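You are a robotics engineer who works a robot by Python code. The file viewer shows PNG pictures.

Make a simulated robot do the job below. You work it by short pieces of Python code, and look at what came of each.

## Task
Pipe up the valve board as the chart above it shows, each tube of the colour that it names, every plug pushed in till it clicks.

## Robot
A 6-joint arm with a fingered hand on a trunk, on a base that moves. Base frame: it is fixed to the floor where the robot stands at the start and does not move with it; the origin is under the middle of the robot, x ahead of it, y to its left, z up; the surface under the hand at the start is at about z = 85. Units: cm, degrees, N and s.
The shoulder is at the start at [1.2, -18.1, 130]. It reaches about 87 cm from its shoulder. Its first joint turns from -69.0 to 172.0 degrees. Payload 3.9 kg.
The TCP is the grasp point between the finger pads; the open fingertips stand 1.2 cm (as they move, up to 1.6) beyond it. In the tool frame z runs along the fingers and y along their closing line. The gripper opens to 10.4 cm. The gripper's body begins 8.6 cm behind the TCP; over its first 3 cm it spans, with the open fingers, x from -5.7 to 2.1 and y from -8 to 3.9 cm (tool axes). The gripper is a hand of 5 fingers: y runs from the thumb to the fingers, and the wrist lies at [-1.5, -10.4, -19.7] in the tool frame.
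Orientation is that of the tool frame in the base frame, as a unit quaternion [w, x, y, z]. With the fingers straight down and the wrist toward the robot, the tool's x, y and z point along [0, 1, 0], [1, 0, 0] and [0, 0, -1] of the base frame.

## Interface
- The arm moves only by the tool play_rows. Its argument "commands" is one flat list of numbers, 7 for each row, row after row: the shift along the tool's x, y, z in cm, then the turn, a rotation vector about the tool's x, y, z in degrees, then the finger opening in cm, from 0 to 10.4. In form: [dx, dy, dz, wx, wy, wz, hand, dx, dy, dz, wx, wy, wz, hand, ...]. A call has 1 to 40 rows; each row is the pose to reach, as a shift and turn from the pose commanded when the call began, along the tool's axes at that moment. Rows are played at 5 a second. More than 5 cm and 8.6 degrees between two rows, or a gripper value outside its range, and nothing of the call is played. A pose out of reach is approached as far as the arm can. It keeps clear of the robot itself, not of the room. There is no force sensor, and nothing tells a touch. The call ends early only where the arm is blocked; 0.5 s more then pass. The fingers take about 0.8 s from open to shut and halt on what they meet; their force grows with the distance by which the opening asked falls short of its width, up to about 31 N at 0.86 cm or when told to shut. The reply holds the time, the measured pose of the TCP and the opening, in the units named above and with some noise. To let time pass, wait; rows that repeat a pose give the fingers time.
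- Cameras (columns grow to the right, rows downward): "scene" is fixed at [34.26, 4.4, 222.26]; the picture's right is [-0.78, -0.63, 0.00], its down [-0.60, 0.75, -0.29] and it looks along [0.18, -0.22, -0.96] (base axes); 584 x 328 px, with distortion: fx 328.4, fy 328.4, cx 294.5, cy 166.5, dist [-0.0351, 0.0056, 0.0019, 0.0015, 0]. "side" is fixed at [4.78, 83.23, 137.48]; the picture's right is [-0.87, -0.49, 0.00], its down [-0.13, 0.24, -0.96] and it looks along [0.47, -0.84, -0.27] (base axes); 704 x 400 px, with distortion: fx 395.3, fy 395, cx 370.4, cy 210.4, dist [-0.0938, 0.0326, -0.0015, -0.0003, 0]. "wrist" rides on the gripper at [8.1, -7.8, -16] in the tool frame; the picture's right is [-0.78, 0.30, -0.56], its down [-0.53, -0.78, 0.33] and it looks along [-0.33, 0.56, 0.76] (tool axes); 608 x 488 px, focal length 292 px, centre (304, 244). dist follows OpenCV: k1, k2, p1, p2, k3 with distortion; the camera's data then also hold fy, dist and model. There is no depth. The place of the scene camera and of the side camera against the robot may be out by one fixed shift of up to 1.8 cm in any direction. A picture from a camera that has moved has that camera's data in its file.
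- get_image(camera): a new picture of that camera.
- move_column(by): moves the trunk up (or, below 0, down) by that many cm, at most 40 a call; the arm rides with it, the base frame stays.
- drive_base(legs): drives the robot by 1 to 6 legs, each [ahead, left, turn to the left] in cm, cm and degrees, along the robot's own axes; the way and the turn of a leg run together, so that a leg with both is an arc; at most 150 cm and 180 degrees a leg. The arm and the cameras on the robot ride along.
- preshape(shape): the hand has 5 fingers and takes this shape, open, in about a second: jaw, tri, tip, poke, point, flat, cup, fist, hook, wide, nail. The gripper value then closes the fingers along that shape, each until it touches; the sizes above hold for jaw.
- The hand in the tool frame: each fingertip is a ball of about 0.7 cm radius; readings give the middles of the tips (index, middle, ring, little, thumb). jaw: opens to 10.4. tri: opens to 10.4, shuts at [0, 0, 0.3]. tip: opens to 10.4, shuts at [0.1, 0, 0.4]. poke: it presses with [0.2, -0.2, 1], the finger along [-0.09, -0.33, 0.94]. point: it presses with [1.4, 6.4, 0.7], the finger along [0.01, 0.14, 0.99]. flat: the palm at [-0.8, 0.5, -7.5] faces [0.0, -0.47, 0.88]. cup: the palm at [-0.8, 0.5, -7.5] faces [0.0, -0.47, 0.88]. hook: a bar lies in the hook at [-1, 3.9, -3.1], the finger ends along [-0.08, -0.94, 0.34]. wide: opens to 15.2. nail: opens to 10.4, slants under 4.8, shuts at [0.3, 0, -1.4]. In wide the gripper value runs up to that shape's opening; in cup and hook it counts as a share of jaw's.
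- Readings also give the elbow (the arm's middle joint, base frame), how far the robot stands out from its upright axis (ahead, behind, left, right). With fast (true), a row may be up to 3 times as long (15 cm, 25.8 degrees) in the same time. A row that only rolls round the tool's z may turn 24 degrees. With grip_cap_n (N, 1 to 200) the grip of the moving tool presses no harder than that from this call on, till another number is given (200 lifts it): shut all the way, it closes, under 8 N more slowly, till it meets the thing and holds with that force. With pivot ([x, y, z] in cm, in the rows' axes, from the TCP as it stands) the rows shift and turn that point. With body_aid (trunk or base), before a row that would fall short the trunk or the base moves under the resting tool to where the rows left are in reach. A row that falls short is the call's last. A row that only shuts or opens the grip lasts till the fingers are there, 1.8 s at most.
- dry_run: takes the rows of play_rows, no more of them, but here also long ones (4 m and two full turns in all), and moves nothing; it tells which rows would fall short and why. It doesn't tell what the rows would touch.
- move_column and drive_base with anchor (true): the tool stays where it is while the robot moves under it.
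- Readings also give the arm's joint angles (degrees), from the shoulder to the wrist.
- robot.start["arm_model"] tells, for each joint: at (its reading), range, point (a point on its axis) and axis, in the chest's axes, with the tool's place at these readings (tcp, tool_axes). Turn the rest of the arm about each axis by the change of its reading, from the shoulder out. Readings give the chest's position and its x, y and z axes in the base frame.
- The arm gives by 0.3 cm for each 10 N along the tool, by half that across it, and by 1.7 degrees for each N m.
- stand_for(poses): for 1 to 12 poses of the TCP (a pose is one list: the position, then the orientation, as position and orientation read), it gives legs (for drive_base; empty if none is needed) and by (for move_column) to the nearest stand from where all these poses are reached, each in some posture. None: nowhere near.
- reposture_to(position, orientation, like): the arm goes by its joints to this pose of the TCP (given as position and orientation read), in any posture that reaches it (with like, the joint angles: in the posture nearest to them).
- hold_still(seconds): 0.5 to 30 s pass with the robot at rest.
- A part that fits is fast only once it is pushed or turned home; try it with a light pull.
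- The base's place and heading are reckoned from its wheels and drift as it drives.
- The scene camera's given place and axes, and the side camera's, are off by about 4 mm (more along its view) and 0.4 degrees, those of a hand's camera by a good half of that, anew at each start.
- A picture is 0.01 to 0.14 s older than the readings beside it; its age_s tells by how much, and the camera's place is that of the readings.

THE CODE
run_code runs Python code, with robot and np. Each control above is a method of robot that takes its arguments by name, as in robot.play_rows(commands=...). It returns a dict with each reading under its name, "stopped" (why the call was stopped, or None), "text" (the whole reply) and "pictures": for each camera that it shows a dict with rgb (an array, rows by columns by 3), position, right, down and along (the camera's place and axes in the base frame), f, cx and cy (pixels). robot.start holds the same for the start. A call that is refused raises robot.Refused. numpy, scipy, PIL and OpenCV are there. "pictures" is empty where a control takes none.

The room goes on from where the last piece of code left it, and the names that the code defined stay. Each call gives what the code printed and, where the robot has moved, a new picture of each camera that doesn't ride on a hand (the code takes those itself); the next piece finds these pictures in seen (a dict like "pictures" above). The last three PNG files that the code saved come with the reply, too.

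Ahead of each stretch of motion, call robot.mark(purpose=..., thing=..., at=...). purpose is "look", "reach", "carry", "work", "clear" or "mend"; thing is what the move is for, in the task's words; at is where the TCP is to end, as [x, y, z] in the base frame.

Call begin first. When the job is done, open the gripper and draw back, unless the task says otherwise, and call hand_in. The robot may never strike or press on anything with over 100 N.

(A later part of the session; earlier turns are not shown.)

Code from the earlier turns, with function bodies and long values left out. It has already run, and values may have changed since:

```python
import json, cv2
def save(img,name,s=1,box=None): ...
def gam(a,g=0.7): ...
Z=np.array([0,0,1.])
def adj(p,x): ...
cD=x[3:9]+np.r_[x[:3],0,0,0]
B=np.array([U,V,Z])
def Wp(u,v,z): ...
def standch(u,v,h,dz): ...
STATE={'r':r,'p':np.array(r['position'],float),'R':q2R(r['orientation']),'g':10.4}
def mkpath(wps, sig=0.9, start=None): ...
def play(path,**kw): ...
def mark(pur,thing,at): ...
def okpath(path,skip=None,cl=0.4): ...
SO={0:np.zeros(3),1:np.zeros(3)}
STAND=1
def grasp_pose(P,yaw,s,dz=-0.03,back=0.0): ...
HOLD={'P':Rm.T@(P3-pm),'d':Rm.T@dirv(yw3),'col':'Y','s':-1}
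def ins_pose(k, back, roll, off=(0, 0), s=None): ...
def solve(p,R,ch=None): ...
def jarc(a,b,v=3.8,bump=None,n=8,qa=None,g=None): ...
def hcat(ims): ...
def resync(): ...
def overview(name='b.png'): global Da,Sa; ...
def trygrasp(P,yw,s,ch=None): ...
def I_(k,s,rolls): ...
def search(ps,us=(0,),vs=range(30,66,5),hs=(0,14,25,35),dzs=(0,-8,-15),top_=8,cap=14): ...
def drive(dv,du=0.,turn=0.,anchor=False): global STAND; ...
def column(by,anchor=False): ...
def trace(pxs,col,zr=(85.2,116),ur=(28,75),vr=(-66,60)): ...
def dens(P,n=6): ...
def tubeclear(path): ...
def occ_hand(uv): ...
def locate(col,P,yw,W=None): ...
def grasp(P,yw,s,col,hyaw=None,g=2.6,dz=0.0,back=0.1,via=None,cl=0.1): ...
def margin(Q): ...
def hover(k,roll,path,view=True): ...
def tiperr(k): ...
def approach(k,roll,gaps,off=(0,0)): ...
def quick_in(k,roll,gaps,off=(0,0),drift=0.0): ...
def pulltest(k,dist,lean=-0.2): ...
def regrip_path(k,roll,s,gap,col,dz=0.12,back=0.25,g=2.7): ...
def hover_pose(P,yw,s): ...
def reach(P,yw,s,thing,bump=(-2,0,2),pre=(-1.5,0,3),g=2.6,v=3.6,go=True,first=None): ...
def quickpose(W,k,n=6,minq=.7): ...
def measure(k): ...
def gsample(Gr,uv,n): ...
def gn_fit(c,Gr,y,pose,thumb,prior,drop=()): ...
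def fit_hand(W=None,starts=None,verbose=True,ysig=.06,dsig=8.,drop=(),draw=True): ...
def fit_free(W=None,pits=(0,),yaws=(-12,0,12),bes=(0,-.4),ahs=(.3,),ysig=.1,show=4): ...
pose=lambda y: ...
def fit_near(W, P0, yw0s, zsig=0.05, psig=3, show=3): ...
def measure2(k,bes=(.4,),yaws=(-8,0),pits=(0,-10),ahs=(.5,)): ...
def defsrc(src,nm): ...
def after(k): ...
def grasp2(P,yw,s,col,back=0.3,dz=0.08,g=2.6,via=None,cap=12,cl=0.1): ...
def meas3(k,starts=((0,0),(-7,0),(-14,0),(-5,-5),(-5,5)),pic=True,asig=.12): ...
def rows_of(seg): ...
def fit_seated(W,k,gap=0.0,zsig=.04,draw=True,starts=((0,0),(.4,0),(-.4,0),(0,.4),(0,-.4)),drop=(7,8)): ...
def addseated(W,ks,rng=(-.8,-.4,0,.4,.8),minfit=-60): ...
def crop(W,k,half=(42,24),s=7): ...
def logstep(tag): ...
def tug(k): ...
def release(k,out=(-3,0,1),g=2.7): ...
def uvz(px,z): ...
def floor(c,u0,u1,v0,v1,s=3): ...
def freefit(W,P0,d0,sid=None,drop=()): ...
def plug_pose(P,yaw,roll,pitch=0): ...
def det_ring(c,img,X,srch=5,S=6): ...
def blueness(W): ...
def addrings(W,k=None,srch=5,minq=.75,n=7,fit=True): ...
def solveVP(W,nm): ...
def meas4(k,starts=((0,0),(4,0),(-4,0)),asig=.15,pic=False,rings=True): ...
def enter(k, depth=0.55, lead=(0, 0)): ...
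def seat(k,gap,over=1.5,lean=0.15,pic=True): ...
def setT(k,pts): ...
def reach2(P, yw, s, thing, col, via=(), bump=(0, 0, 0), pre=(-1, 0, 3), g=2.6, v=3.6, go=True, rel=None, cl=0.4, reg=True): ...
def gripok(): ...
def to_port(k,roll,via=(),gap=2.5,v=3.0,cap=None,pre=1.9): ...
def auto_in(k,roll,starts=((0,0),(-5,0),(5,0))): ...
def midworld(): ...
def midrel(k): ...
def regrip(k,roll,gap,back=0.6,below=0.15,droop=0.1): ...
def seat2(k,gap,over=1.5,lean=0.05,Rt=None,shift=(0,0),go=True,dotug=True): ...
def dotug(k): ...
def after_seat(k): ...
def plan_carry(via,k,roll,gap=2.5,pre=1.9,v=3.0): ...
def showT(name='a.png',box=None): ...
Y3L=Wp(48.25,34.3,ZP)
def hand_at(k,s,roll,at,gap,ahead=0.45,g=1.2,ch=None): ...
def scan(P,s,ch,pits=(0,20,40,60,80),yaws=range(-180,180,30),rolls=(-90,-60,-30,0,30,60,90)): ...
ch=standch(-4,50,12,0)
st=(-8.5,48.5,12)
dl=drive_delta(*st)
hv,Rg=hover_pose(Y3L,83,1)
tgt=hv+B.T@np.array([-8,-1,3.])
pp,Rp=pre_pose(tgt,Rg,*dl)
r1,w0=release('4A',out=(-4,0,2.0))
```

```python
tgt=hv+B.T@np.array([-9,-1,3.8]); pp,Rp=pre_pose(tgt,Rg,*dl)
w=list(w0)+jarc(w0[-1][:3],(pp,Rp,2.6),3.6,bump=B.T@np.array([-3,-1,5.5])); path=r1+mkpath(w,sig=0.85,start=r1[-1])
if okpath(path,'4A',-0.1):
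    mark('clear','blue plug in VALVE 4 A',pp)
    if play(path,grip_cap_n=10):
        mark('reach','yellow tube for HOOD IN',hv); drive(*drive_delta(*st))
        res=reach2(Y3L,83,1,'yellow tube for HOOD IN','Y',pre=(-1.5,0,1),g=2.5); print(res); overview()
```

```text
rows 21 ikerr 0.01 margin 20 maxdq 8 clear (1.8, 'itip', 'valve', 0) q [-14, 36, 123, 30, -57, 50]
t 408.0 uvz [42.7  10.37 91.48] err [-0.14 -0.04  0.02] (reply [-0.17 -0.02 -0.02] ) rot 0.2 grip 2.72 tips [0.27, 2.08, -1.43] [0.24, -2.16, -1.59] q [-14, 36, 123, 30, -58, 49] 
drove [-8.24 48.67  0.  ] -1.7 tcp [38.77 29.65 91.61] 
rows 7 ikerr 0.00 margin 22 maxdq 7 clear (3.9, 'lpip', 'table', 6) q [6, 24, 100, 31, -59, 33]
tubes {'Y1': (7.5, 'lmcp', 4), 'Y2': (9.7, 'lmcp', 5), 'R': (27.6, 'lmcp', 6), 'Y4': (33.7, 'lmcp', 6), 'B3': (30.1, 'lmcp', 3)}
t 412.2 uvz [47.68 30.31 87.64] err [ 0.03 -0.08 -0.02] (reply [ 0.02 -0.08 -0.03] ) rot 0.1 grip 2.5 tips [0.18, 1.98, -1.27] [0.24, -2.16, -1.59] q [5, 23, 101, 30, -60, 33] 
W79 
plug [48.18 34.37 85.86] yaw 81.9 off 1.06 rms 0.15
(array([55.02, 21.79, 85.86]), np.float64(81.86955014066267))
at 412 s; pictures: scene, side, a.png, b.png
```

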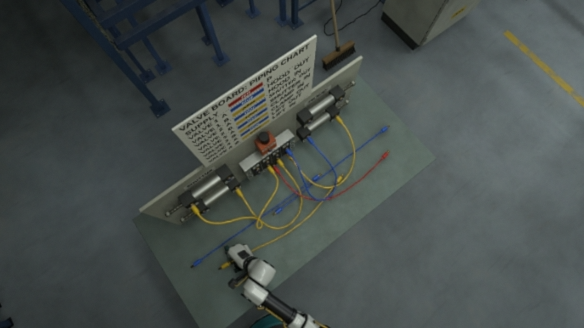

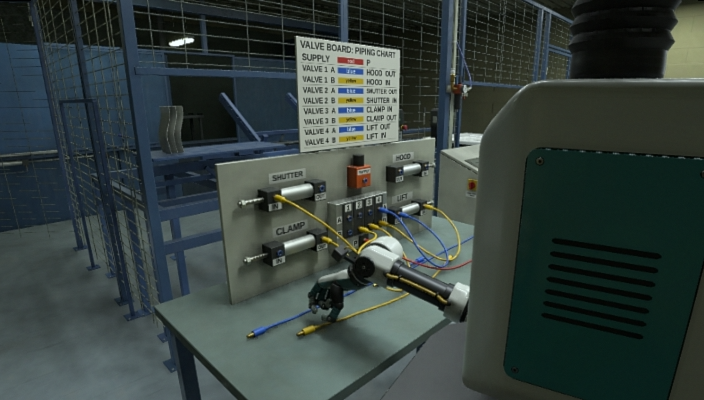

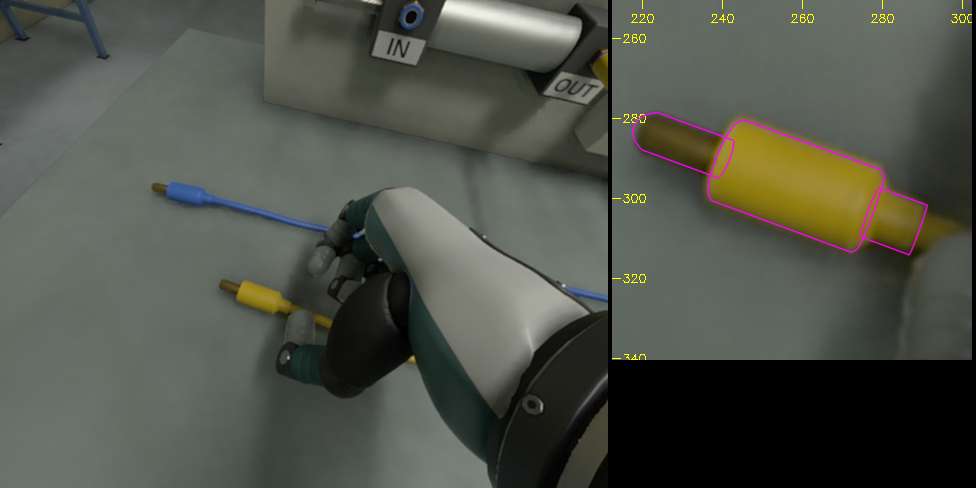

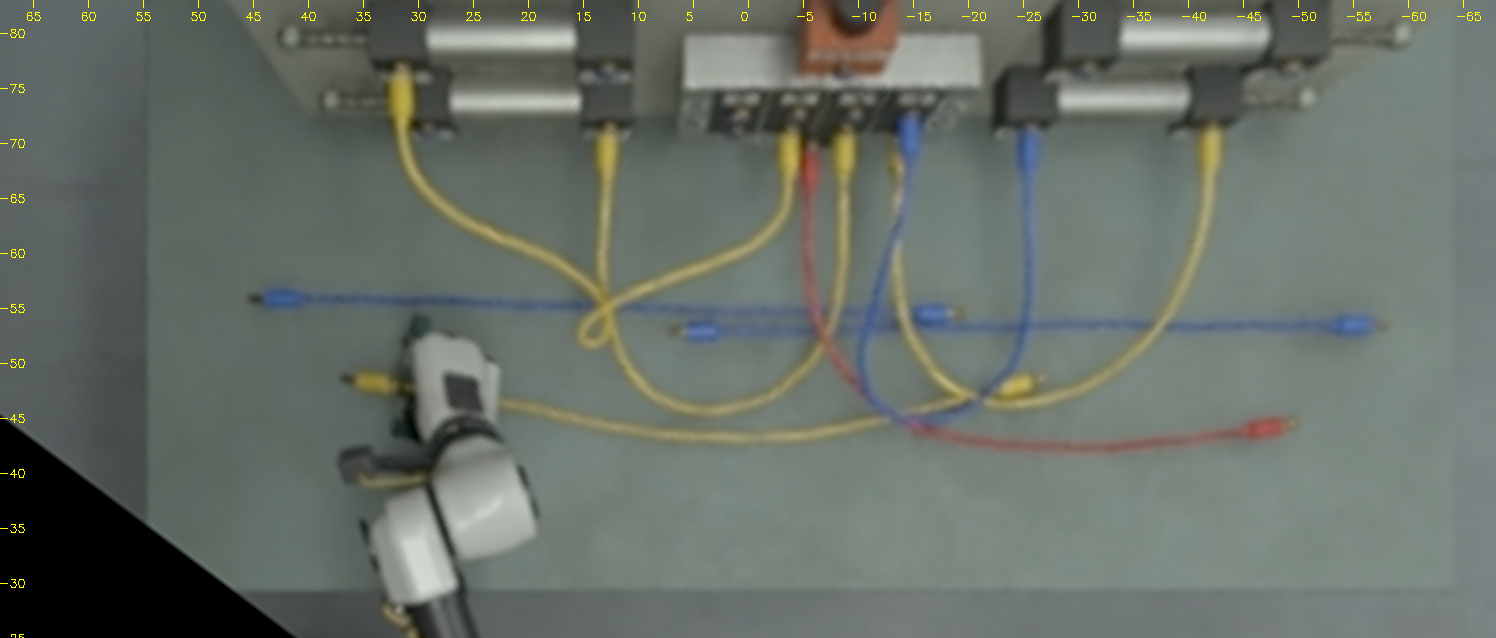

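```python
P1,yw1=res; W=STATE['W']; P2,yw2,im=fit_near(W,P1,(yw1,),zsig=.03,psig=2); Pg=(P1+P2)/2; ywg=(yw1+yw2)/2
mark('reach','yellow tube for HOOD IN',grasp_pose(Pg,ywg,1,0,0.45)[0])
im2=grasp2(Pg,ywg,1,'Y',back=0.5,dz=-0.03,g=2.5); WG=STATE['W']
print(gripok(),HOLD); save(im2,'a.png')
defsrc('''
def plan(ws,k=None,sig=0.85,show=True):
    path=mkpath(ws,sig=sig); tubeclear(path); ok=okpath(path,k)
    if show: print(ok,np.array([B@o2wP(p+R@HOLD['P']) for p,R,g in path[::3]]).round(0).tolist())
    return path if ok else None
def PP(u,v,z,yaw,roll,pitch,sp=3.0): return plug_pose(Wp(u,v,z),yaw,roll,pitch)+(0,sp)
''','plan')
resync(); p0,R0=STATE['p'],STATE['R']
ws=[(p0+2*Z,R0,0,1.4),PP(47,37,96,83,0,12),PP(46,38,108,76,0,28),PP(45,34,119,52,-15,40),PP(44,20,124,18,-30,40)]
path=plan(ws)
```

```text
-77.9 [48.2  34.38 85.84] [-1.92 82.05]
 -77.7 [48.2  34.37 85.84] [-1.41 82.28]
 -50.9 [48.14 33.95 85.86] [ 0.12 82.93]
rows 6 ikerr 0.01 margin 23 maxdq 3 clear (0.7, 'lpip', 'table', 5) q [6, 17, 96, 25, -57, 31]
t 414.8 uvz [47.87 32.94 84.34] err [-0.07 -0.11 -0.08] (reply [-0.05 -0.04 -0.09] ) rot 0.2 grip 1.02 tips [0.3, 1.09, -1.42] [0.22, -1.47, -1.52] q [6, 16, 96, 24, -57, 31] 
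expected ahead 0.62 below -0.09 side 0.19 half-width 1.28
  fit -72.5 [ 0.78 -0.17 -1.26] pitch -0.7 yaw 0.1 |  fit -72.4 [ 0.78 -0.17 -1.26] pitch -0.5 yaw 0.2 | below tips -0.05 ahead 0.56
True {'P': array([ 0.78, -0.17, -1.26]), 'd': array([0.89, 0.  , 0.46]), 'col': 'Y', 's': 1, 'fit': np.float64(-72.47934879197543), 'ah': np.float64(0.6166234825972134)}
tubes {'Y1': (10.6, 'lmcp', 2), 'Y2': (12.4, 'lmcp', 1), 'R': (30.0, 'lmcp', 1), 'Y4': (36.4, 'lmcp', 1), 'B3': (32.2, 'w7', 0)}
rows 23 ikerr 0.01 margin 7 maxdq 10 clear (0.7, 'lpip', 'table', 0) q [13, 14, 125, -53, -75, 103]
True [[48.0, 34.0, 86.0], [48.0, 35.0, 90.0], [47.0, 38.0, 98.0], [46.0, 38.0, 107.0], [46.0, 36.0, 114.0], [45.0, 32.0, 120.0], [45.0, 25.0, 123.0], [44.0, 20.0, 124.0]]
at 415 s; pictures: scene, side, a.png
```

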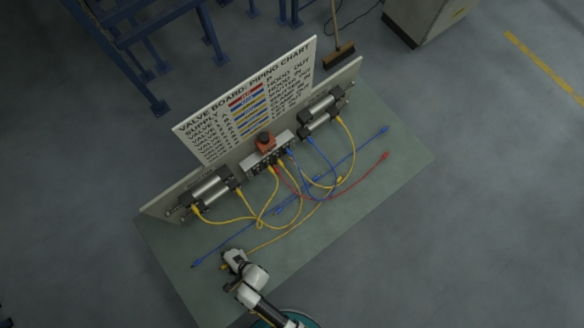

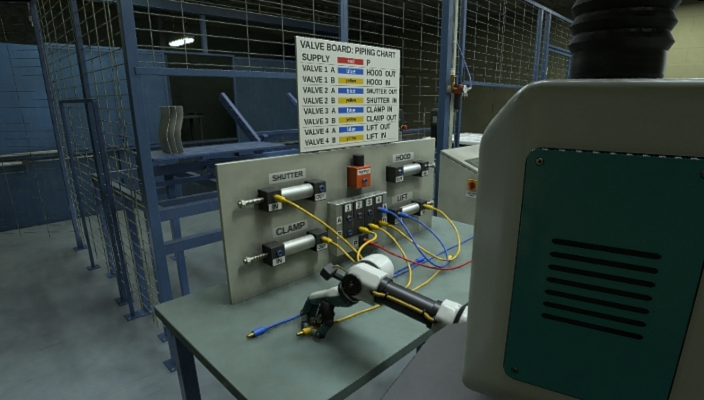

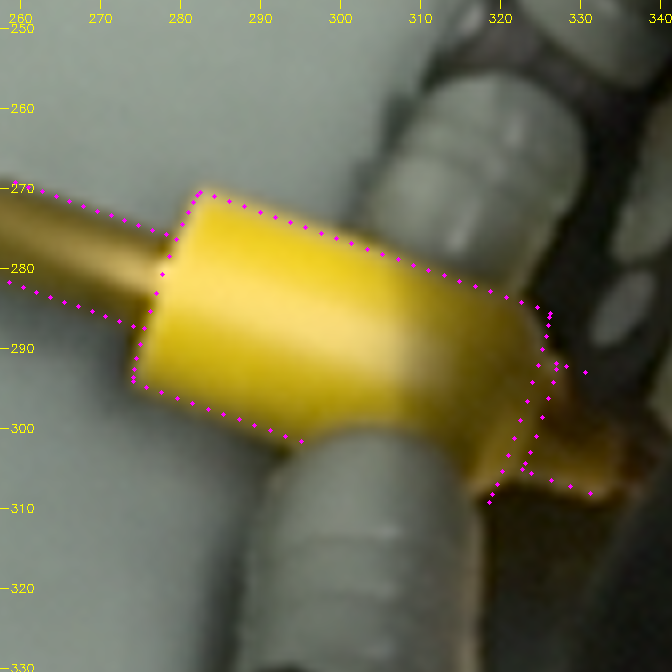

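```python
mark('carry','yellow plug to HOOD IN',ins_pose('HOI',2.5,-30)[0])
path=plan([(p0+2*Z,R0,0,1.4),PP(47,37,96,83,0,12),PP(46,38,109,76,0,28)])
if path: play(path,grip_cap_n=22); im=fit_hand(starts=[(0,0),(-6,0)]); overview()
```

```text
tubes {'Y1': (10.6, 'lmcp', 3), 'Y2': (12.4, 'lmcp', 2), 'R': (30.0, 'lmcp', 1), 'Y4': (36.4, 'lmcp', 1), 'B3': (32.2, 'w7', 0)}
rows 13 ikerr 0.01 margin 18 maxdq 6 clear (0.7, 'lpip', 'table', 0) q [5, 32, 126, 38, -61, 70]
True [[48.0, 34.0, 86.0], [48.0, 35.0, 90.0], [47.0, 38.0, 98.0], [46.0, 38.0, 106.0], [46.0, 38.0, 109.0]]
t 417.7 uvz [ 46.15  37.83 108.28] err [0.07 0.07 0.3 ] (reply [ 0.03 -0.07  0.13] ) rot 0.3 grip 0.91 tips [0.34, 1.14, -1.35] [0.34, -1.43, -1.56] q [6, 30, 127, 37, -63, 69] 
  fit -86.4 [ 0.75 -0.04 -1.07] pitch -3.9 yaw -0.7 |  fit -85.4 [ 0.71 -0.03 -1.05] pitch 0.2 yaw 1.0 | below tips 0.18 ahead 0.53
at 418 s; pictures: scene, side, b.png
```

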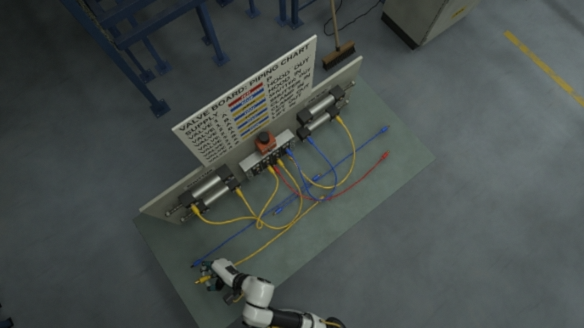

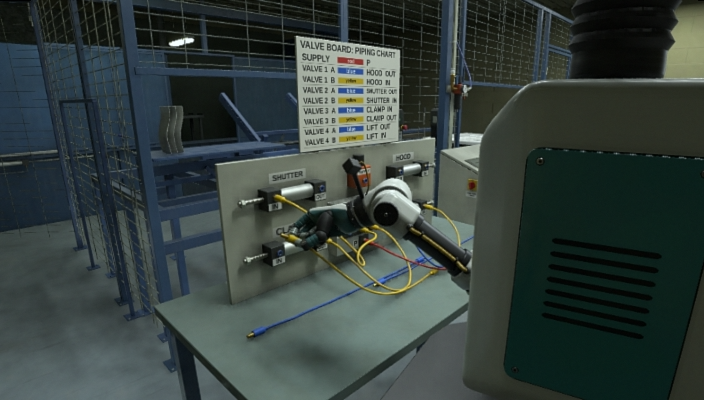

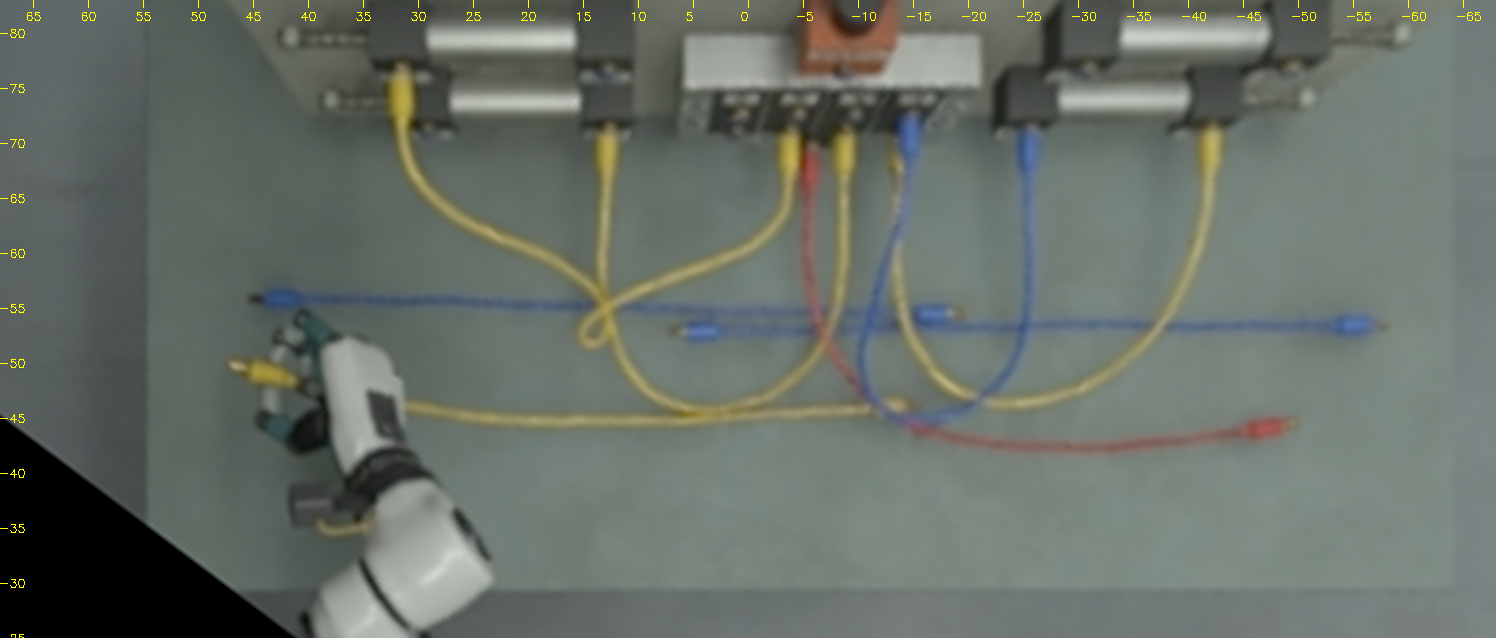

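```python
resync()
for end in [(46,24,133,20,-42,45),(46,20,133,15,-40,45),(46,22,132,25,-45,50)]:
    ws=[PP(45.5,40,119,74,-5,40),PP(45.5,37,128,58,-22,48),PP(*end)]; path=plan(ws)
ws=[PP(45.5,40,119,85,0,40),PP(45.5,36,129,62,-25,50),PP(46,28,133,38,-42,50),PP(46,20,133,18,-42,45)]; path=plan(ws)
```

```text
tubes {'Y1': (11.2, 'lmcp', 0), 'Y2': (21.6, 'lmcp', 0), 'R': (38.4, 'lmcp', 0), 'Y4': (42.4, 'lmcp', 0), 'B3': (39.0, 'lmcp', 0)}
rows 18 ikerr 0.01 margin 5 maxdq 11 clear (14.7, 'ipip', 'SHI', 0) q [29, 1, 116, -71, -66, 96]
True [[46.0, 39.0, 110.0], [46.0, 40.0, 116.0], [46.0, 39.0, 124.0], [46.0, 36.0, 129.0], [46.0, 30.0, 131.0], [46.0, 25.0, 133.0]]
tubes {'Y1': (11.2, 'lmcp', 0), 'Y2': (21.6, 'lmcp', 0), 'R': (38.4, 'lmcp', 0), 'Y4': (42.4, 'lmcp', 0), 'B3': (39.0, 'lmcp', 0)}
rows 19 ikerr 0.01 margin 5 maxdq 10 clear (14.7, 'ipip', 'SHI', 0) q [29, 10, 116, -67, -73, 99]
True [[46.0, 39.0, 110.0], [46.0, 40.0, 116.0], [46.0, 39.0, 123.0], [46.0, 36.0, 129.0], [46.0, 29.0, 131.0], [46.0, 23.0, 133.0], [46.0, 20.0, 133.0]]
tubes {'Y1': (11.2, 'lmcp', 0), 'Y2': (21.6, 'lmcp', 0), 'R': (38.4, 'lmcp', 0), 'Y4': (42.4, 'lmcp', 0), 'B3': (39.0, 'lmcp', 0)}
rows 18 ikerr 0.01 margin 5 maxdq 10 clear (14.7, 'ipip', 'SHI', 0) q [24, 9, 117, -68, -65, 107]
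True [[46.0, 39.0, 110.0], [46.0, 40.0, 116.0], [46.0, 39.0, 123.0], [46.0, 36.0, 129.0], [46.0, 29.0, 131.0], [46.0, 23.0, 132.0]]
tubes {'Y1': (11.1, 'lmcp', 0), 'Y2': (21.5, 'lmcp', 0), 'R': (38.4, 'lmcp', 0), 'Y4': (42.3, 'lmcp', 0), 'B3': (39.0, 'lmcp', 0)}
rows 21 ikerr 0.01 margin 5 maxdq 11 clear (14.7, 'ipip', 'SHI', 0) q [28, 11, 117, -65, -71, 99]
True [[46.0, 39.0, 110.0], [46.0, 40.0, 116.0], [46.0, 39.0, 122.0], [46.0, 37.0, 127.0], [46.0, 34.0, 131.0], [46.0, 29.0, 133.0], [46.0, 21.0, 133.0]]
at 418 s; pictures: scene, side
```

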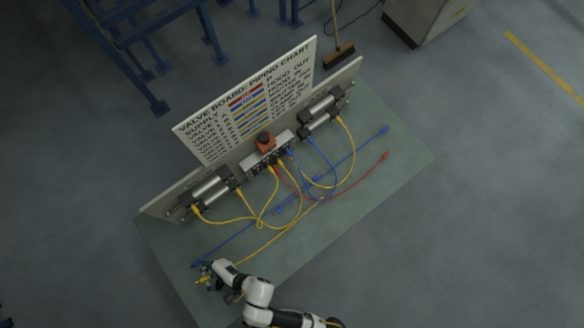

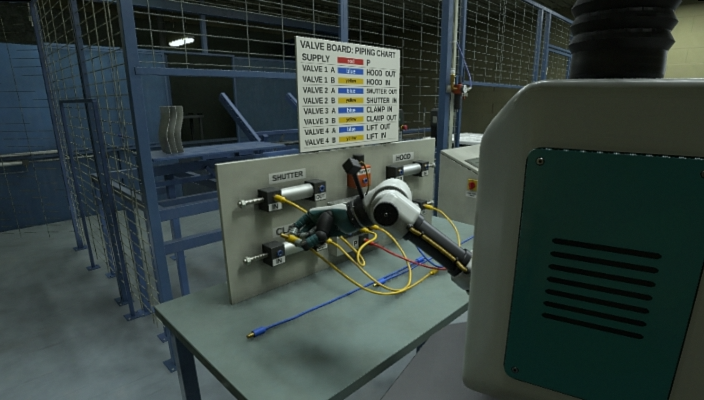

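```python
defsrc('''
def qs(path,step=2):
    ch=chest(STATE['r']); q=np.array(STATE['r']['joint angles'],float); o=[]
    for i,(p,R,g) in enumerate(path):
        q,e=ik(p,R,ch,q)
        if i%step==0: o.append(np.round(q[IDX]).astype(int).tolist())
    print(o)
''','qs')
qs(path)
ws=[PP(48,41,119,80,-8,40),PP(49,37,128,58,-28,48),PP(47.5,28,133,33,-42,48),PP(46,18,133,15,-40,45)]; path=plan(ws); qs(path)
```

```text
[[6, 32, 127, 38, -62, 70], [7, 37, 128, 45, -59, 73], [10, 43, 129, 53, -54, 78], [10, 40, 135, 37, -54, 89], [13, 26, 138, 15, -63, 89], [18, 8, 139, -5, -66, 81], [21, -1, 136, -24, -63, 78], [23, -3, 130, -44, -58, 84], [25, 2, 123, -59, -61, 94], [28, 9, 118, -64, -69, 98], [28, 11, 117, -65, -71, 99]]
tubes {'Y1': (11.1, 'lmcp', 2), 'Y2': (21.5, 'lmcp', 0), 'R': (38.4, 'lmcp', 0), 'Y4': (42.4, 'lmcp', 0), 'B3': (39.0, 'lmcp', 0)}
rows 21 ikerr 0.00 margin 12 maxdq 11 clear (14.6, 'ipip', 'SHI', 2) q [28, 15, 116, -62, -75, 101]
True [[46.0, 39.0, 110.0], [47.0, 40.0, 115.0], [48.0, 40.0, 122.0], [49.0, 38.0, 127.0], [49.0, 33.0, 131.0], [48.0, 27.0, 133.0], [47.0, 19.0, 133.0]]
[[6, 32, 127, 38, -62, 70], [8, 31, 128, 38, -61, 71], [13, 27, 129, 36, -60, 74], [16, 19, 131, 20, -62, 77], [19, 6, 132, -1, -63, 75], [23, -4, 129, -21, -59, 75], [25, -7, 126, -40, -56, 81], [27, -4, 121, -57, -57, 91], [28, 4, 118, -63, -65, 97], [28, 13, 117, -63, -73, 100], [28, 15, 116, -62, -75, 101]]
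at 418 s; pictures: scene, side
```

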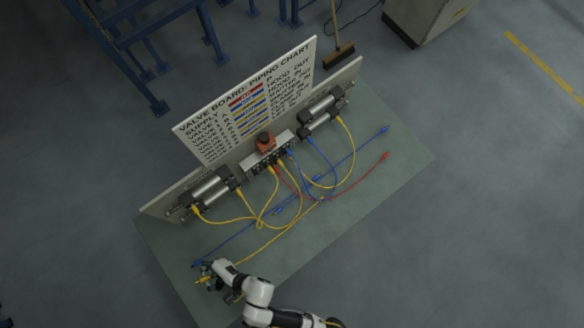

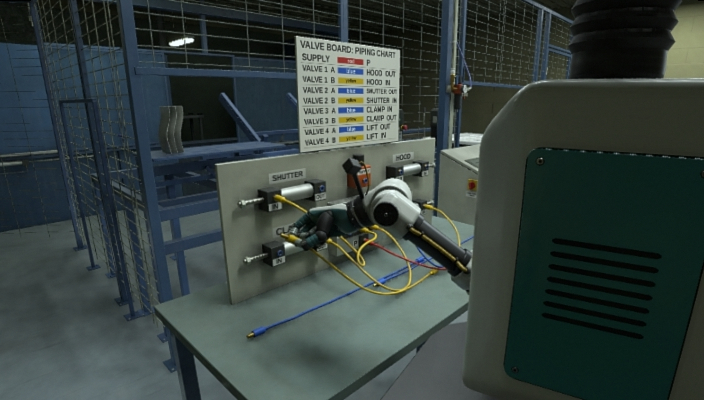

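```python
play(path); im=fit_hand(starts=[(0,0),(-6,0),(-14,0)]); overview(); save(im,'a.png'); showT('c.png',box=((180,130,400,328),(240,60,480,360)),s=4,keys=['none'])
```

```text
t 422.6 uvz [ 46.68  15.92 132.3 ] err [-0.06 -0.18 -0.29] (reply [-0.12 -0.09 -0.3 ] ) rot 0.6 grip 0.86 tips [0.39, 1.1, -1.28] [0.34, -1.43, -1.56] q [28, 15, 117, -63, -75, 100] 
  fit -94.8 [ 0.8  -0.11 -1.23] pitch -6.9 yaw -2.1 |  fit -94.5 [ 0.76 -0.08 -1.19] pitch -2.4 yaw -0.3 | below tips 0.02 ahead 0.47
at 424 s; pictures: scene, side, b.png, a.png, c.png
```

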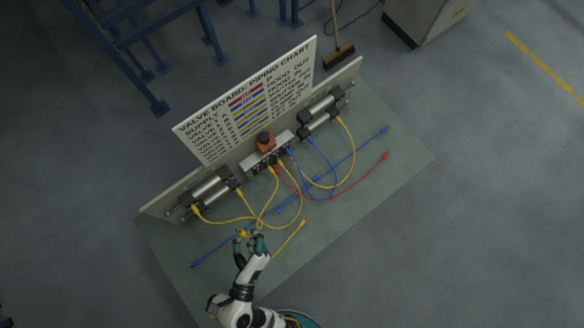

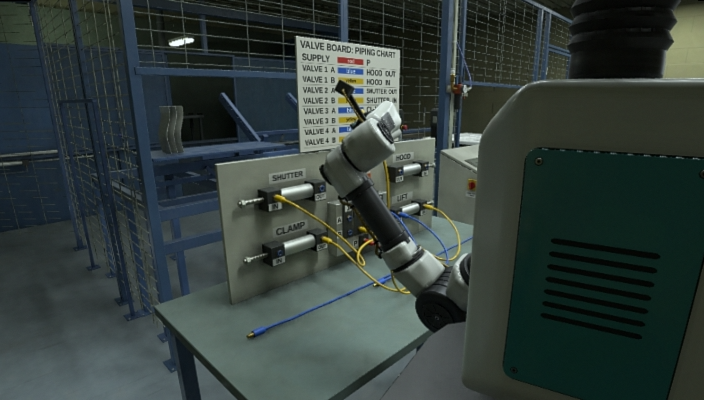

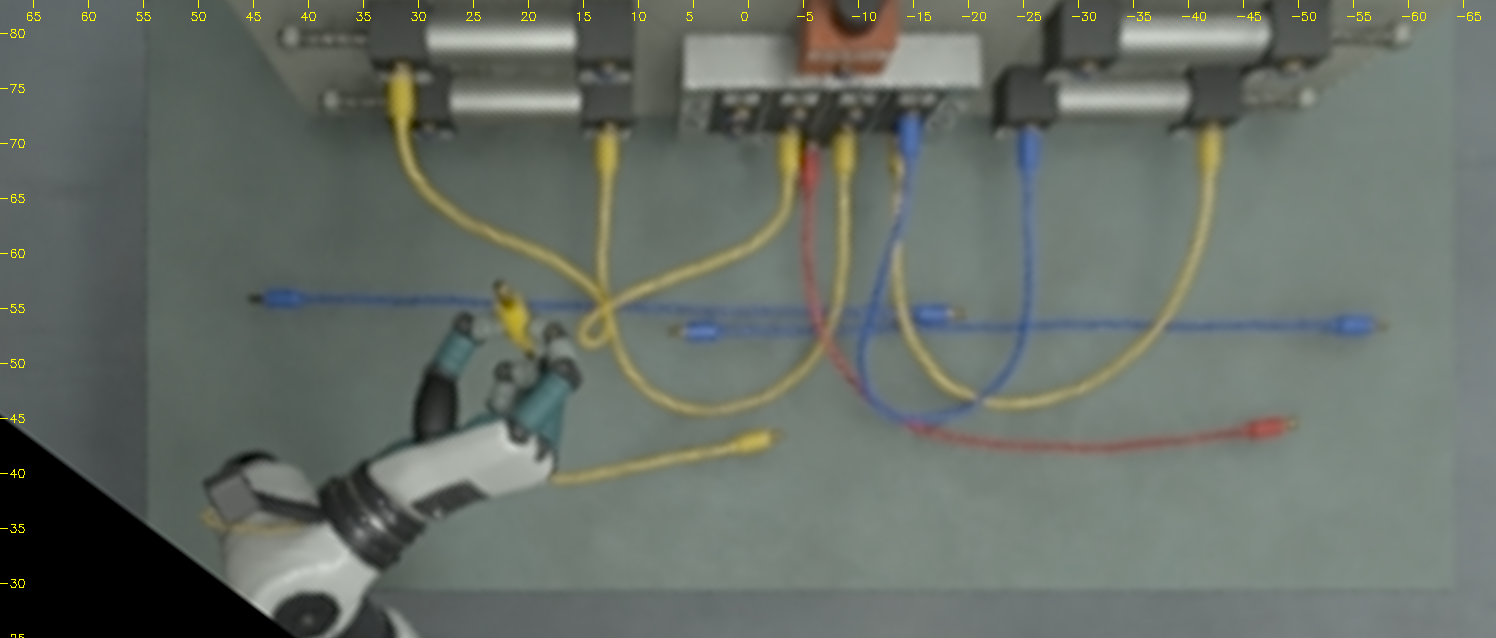

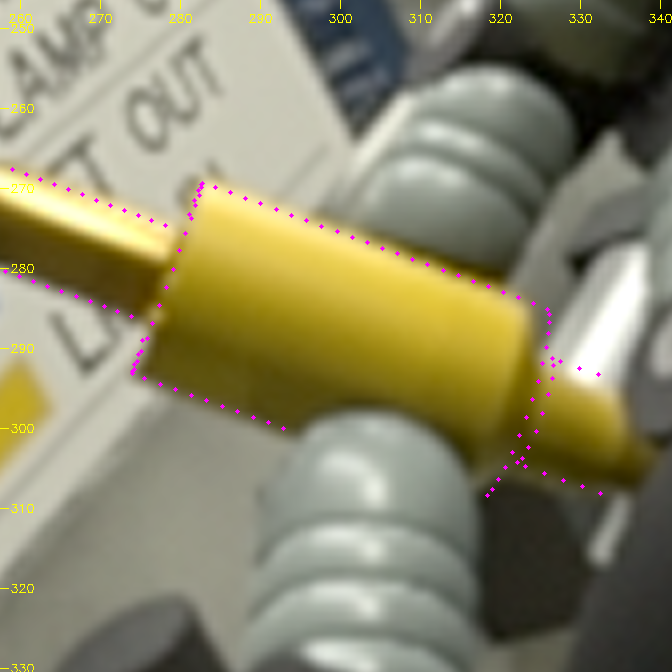

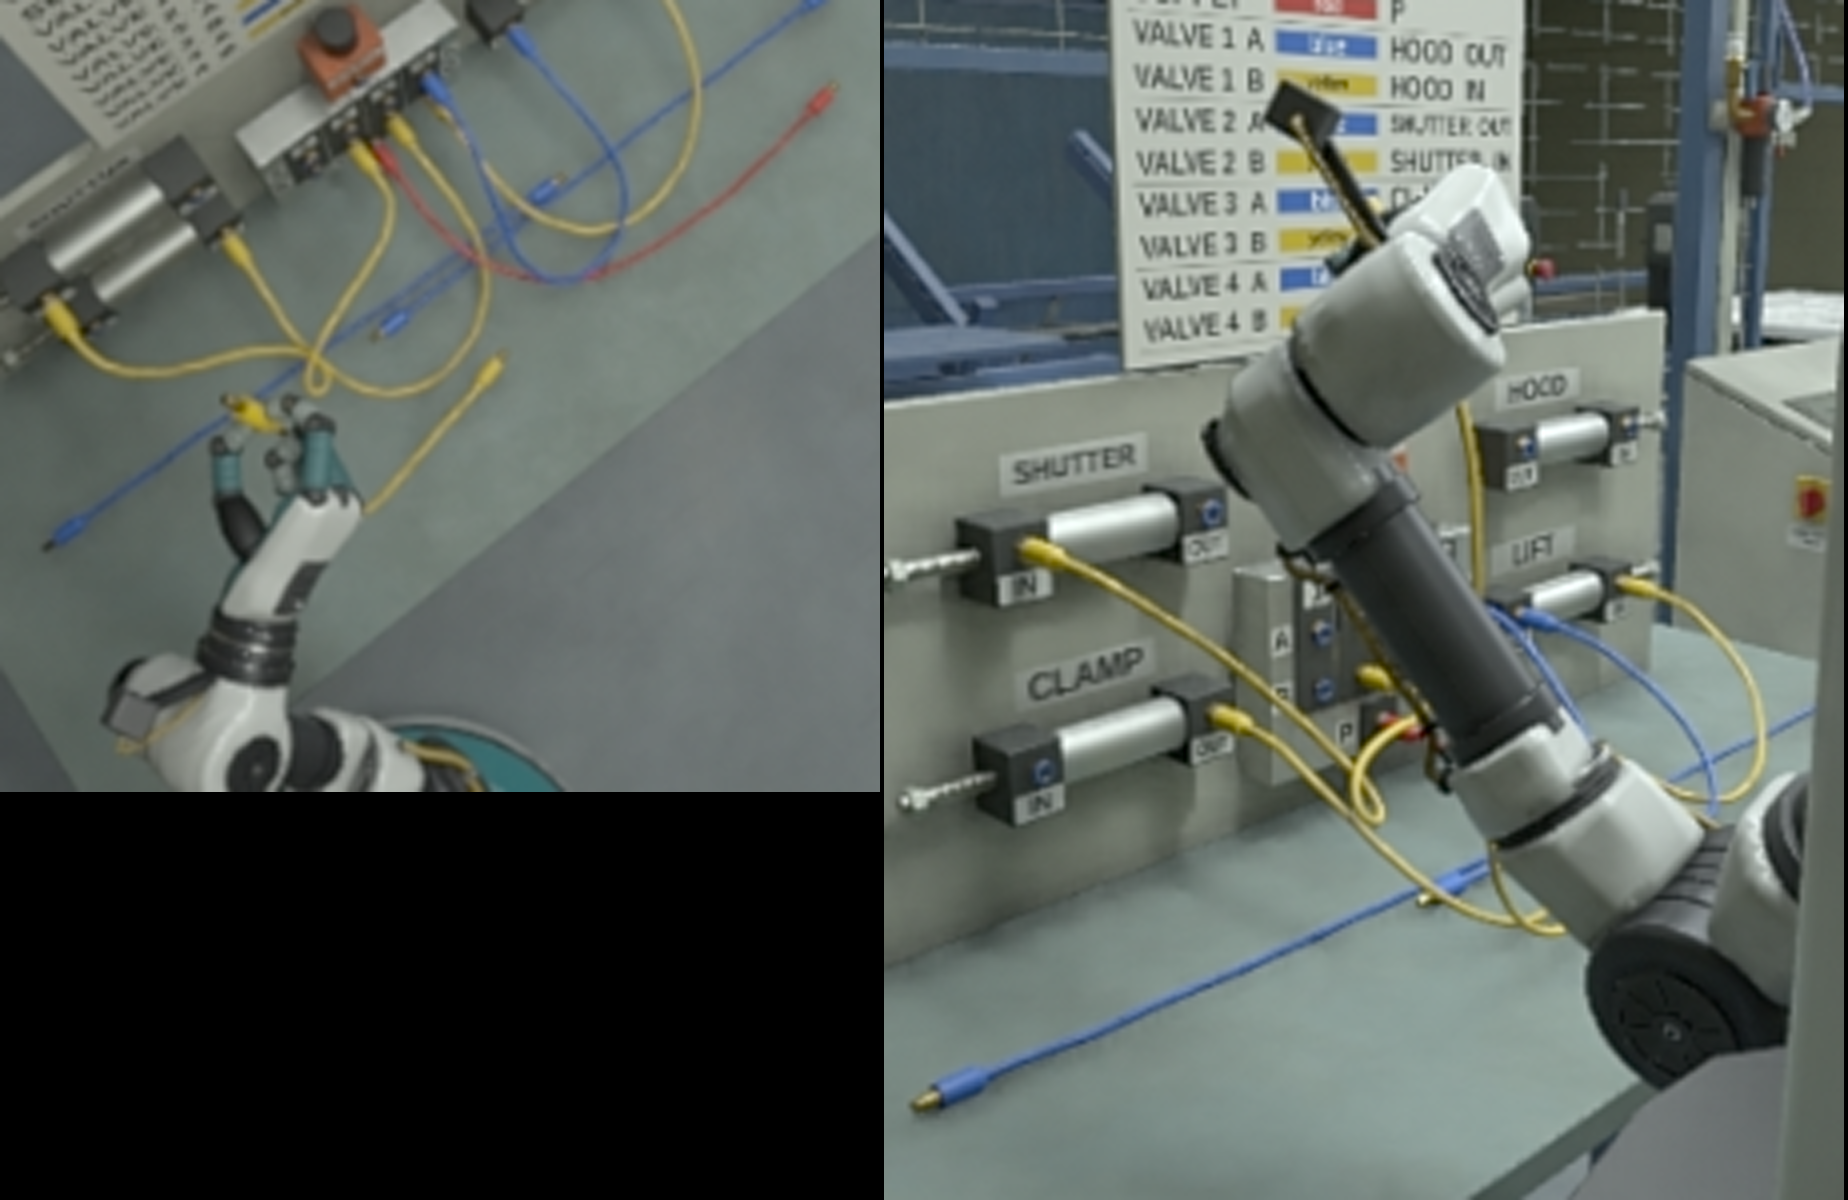

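```python
resync()
for end in [(41.5,25,147,10,-45,50),(42,24,147,10,-35,55),(42,22,147,5,-35,55),(42,24,147,15,-50,55)]:
    path=plan([PP(*end)]); qs(path,3)
st=(-1.5,13,12); ch=standch(*st,0)
for roll in (-35,-25):
    for at,gap in ((28,2.5),(18,-.5)): hand_at('HOI',1,roll,at,gap,ch=ch)
```

```text
tubes {'Y1': (23.6, 'tip', 0), 'Y2': (36.5, 'ldip', 0), 'R': (45.8, 'ldip', 0), 'Y4': (45.6, 'lpip', 0), 'B3': (41.8, 'lpip', 0)}
rows 9 ikerr 0.00 margin 17 maxdq 5 clear (16.2, 'fore', 'table', 1) q [51, -6, 112, -86, -70, 84]
True [[46.0, 18.0, 133.0], [44.0, 21.0, 139.0], [42.0, 25.0, 146.0]]
[[28, 16, 117, -62, -76, 101], [38, 6, 116, -71, -74, 91], [50, -5, 113, -84, -71, 84]]
tubes {'Y1': (23.6, 'tip', 0), 'Y2': (36.5, 'ldip', 0), 'R': (45.8, 'ldip', 0), 'Y4': (45.5, 'lpip', 0), 'B3': (41.8, 'lpip', 0)}
rows 9 ikerr 0.00 margin 19 maxdq 5 clear (16.2, 'fore', 'table', 1) q [53, -4, 115, -75, -74, 85]
True [[46.0, 18.0, 133.0], [45.0, 20.0, 139.0], [43.0, 24.0, 146.0]]
[[28, 16, 117, -62, -76, 101], [38, 8, 118, -66, -75, 92], [51, -3, 116, -74, -74, 85]]
tubes {'Y1': (23.6, 'tip', 0), 'Y2': (36.5, 'ldip', 0), 'R': (45.8, 'ldip', 0), 'Y4': (45.5, 'lpip', 0), 'B3': (41.8, 'lpip', 0)}
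rows 9 ikerr 0.01 margin 23 maxdq 5 clear (16.2, 'fore', 'table', 1) q [53, 0, 113, -77, -76, 88]
True [[46.0, 18.0, 133.0], [45.0, 20.0, 139.0], [43.0, 22.0, 146.0]]
[[28, 16, 117, -62, -76, 101], [38, 9, 117, -67, -76, 94], [51, 1, 114, -76, -76, 88]]
tubes {'Y1': (23.6, 'tip', 0), 'Y2': (36.5, 'ldip', 0), 'R': (45.8, 'ldip', 0), 'Y4': (45.5, 'lpip', 0), 'B3': (41.8, 'lpip', 0)}
rows 9 ikerr 0.01 margin 21 maxdq 4 clear (16.2, 'fore', 'table', 1) q [49, -2, 112, -84, -67, 91]
True [[46.0, 18.0, 133.0], [45.0, 21.0, 139.0], [43.0, 24.0, 146.0]]
[[28, 16, 117, -62, -76, 101], [36, 8, 116, -71, -73, 95], [47, -1, 113, -83, -68, 91]]
HOI 1 roll -35 at 28 gap 2.5 m 31 (4.1, 'itip', 'ho') {}
HOI 1 roll -35 at 18 gap -0.5 m 19 (1.0, 'cam', 'chart') {}
HOI 1 roll -25 at 28 gap 2.5 m 32 (4.1, 'itip', 'ho') {}
HOI 1 roll -25 at 18 gap -0.5 m 20 (1.0, 'cam', 'chart') {}
at 424 s; pictures: scene, side
```

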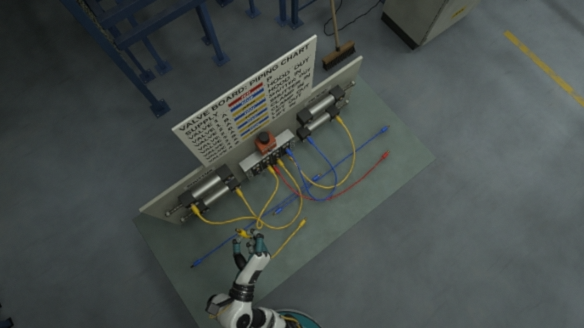

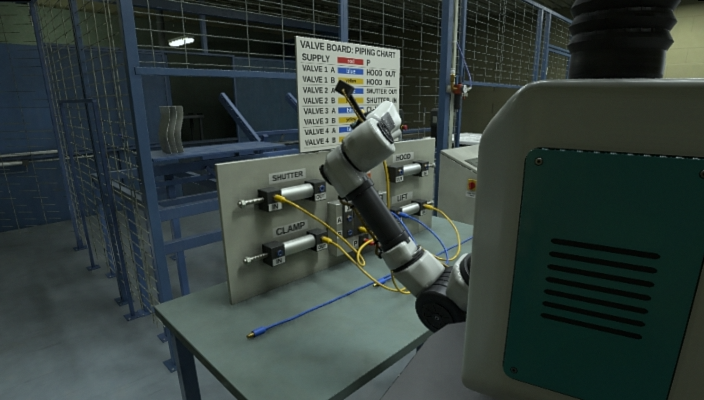

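```python
path=plan([PP(42,23.5,147.5,8,-38,55,2.6)]); play(path); overview(); showT('c.png',box=((180,130,400,328),(240,60,480,360)),s=4,keys=['none'])
```

```text
tubes {'Y1': (23.6, 'tip', 0), 'Y2': (36.4, 'ldip', 0), 'R': (45.8, 'ldip', 0), 'Y4': (45.5, 'lpip', 0), 'B3': (41.8, 'lpip', 0)}
rows 10 ikerr 0.01 margin 20 maxdq 4 clear (16.2, 'fore', 'table', 1) q [53, -3, 112, -79, -73, 87]
True [[46.0, 18.0, 133.0], [45.0, 20.0, 138.0], [43.0, 23.0, 145.0], [42.0, 24.0, 148.0]]
t 426.4 uvz [ 42.86  21.61 147.2 ] err [ 0.05  0.06 -0.06] (reply [ 0.06  0.01 -0.22] ) rot 0.6 grip 0.86 tips [0.39, 1.1, -1.28] [0.34, -1.43, -1.56] q [53, -4, 112, -80, -72, 87]
at 429 s; pictures: scene, side, b.png, c.png
```

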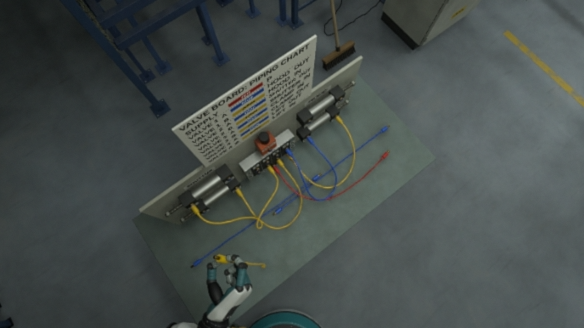

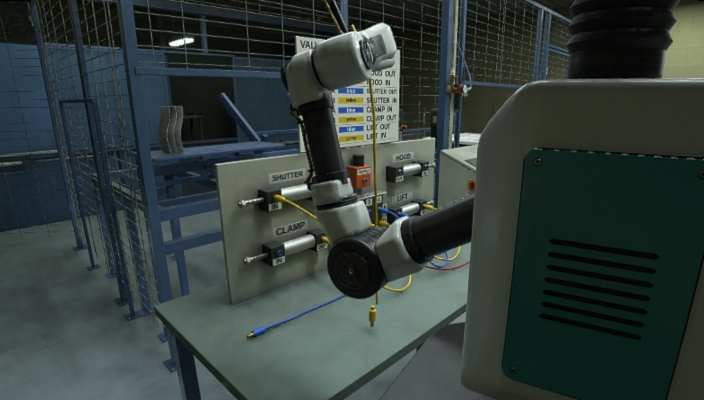

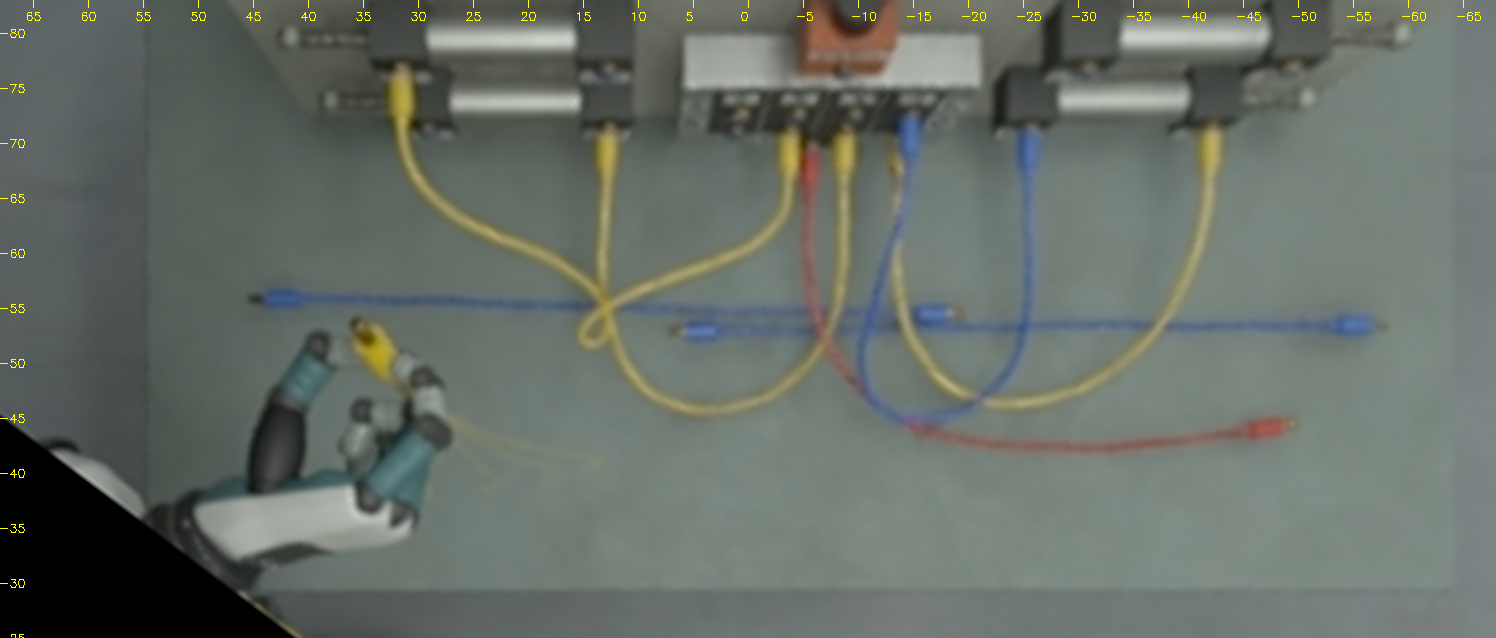

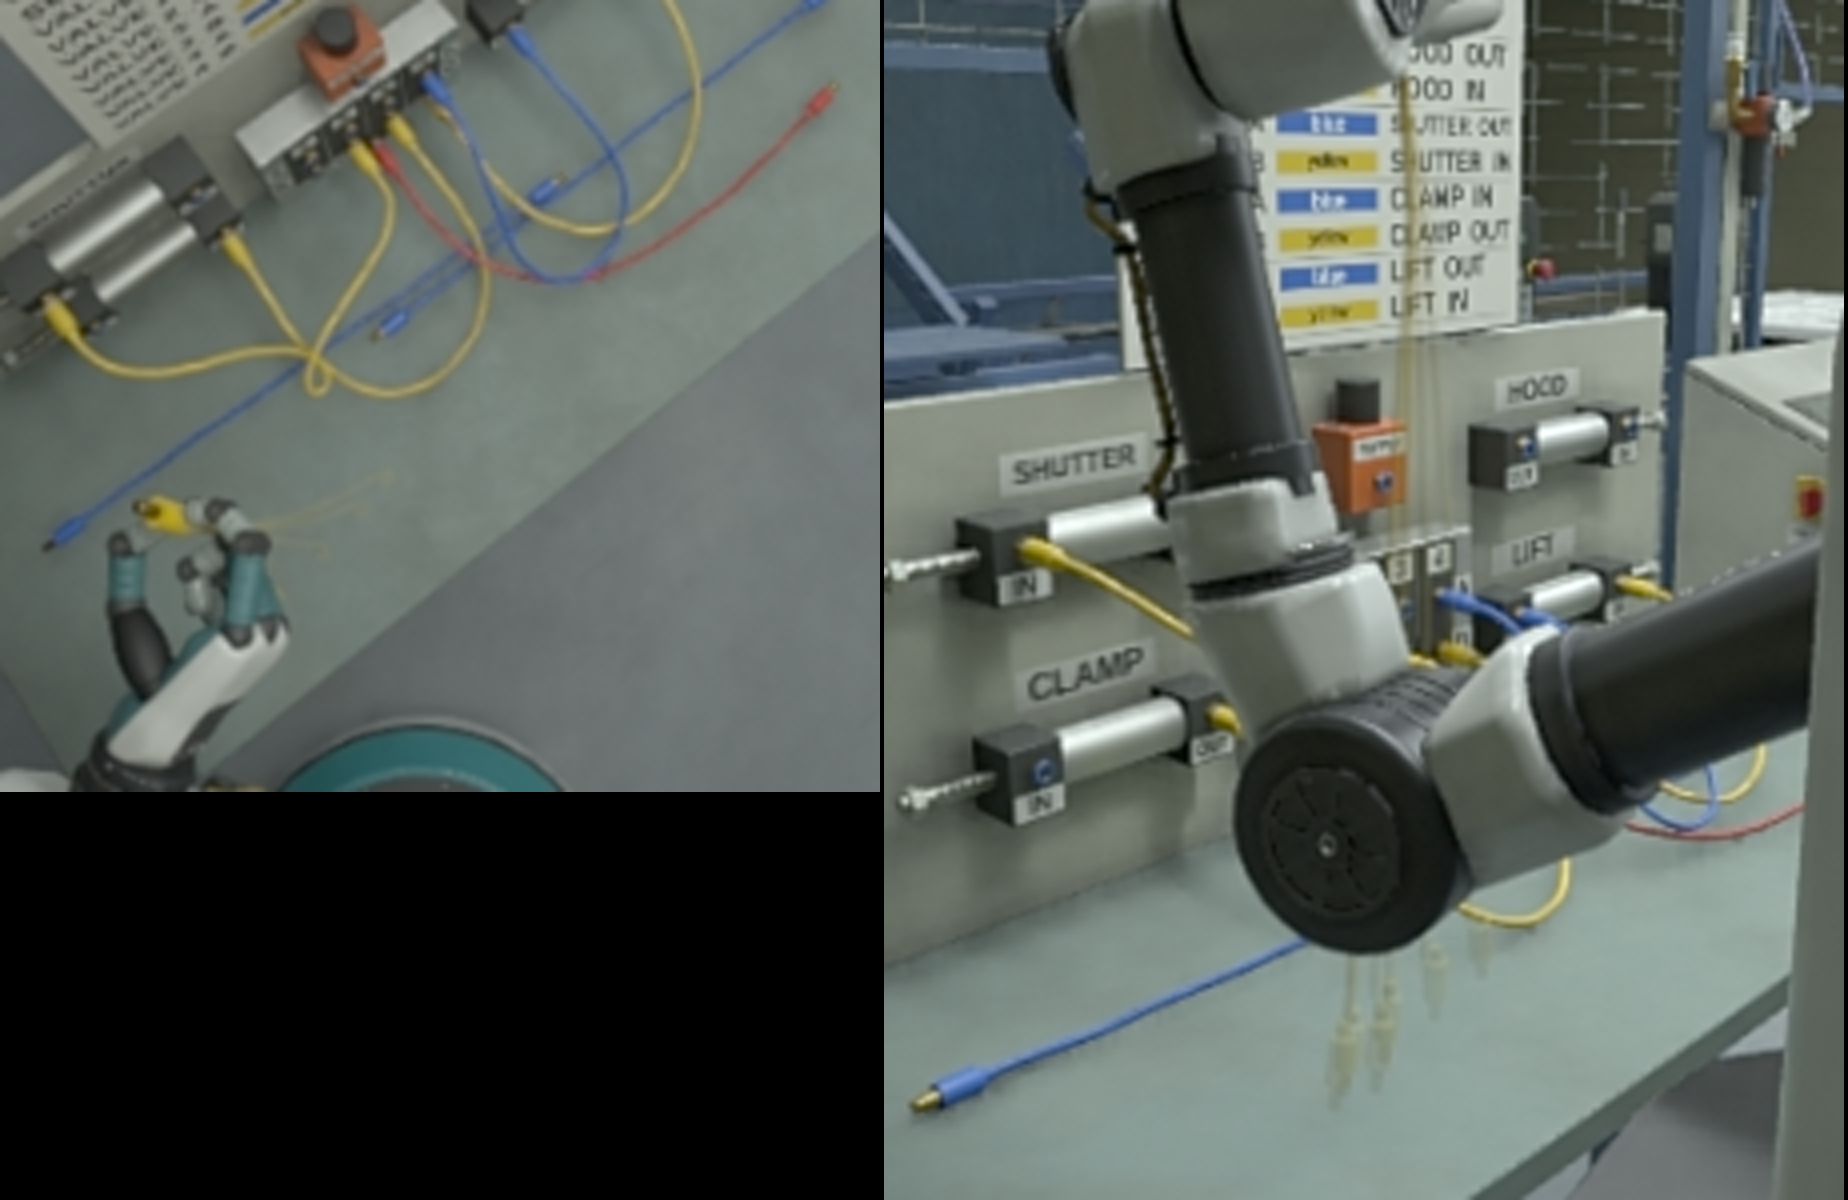

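```python
ims=[];ims2=[]
for i in range(6):
    d_=robot.get_image(camera='side')['pictures']['side']; ims.append(cv2.resize(np.asarray(d_['rgb'])[270:350,350:410],None,fx=5,fy=5,interpolation=cv2.INTER_CUBIC))
save(hcat([gam(a).astype(np.uint8) for a in ims]),'a.png'); c_=adj(d_,cD)
for z in (85.06,87,89): print(z,pjd(c_,[Wp(39,v,z) for v in (16,23,30)]).round(0).tolist())
```

```text
85.06 [[391.0, 316.0], [372.0, 328.0], [350.0, 341.0]]
87 [[391.0, 309.0], [372.0, 321.0], [350.0, 333.0]]
89 [[391.0, 302.0], [372.0, 313.0], [350.0, 325.0]]
at 433 s; pictures: a.png
```

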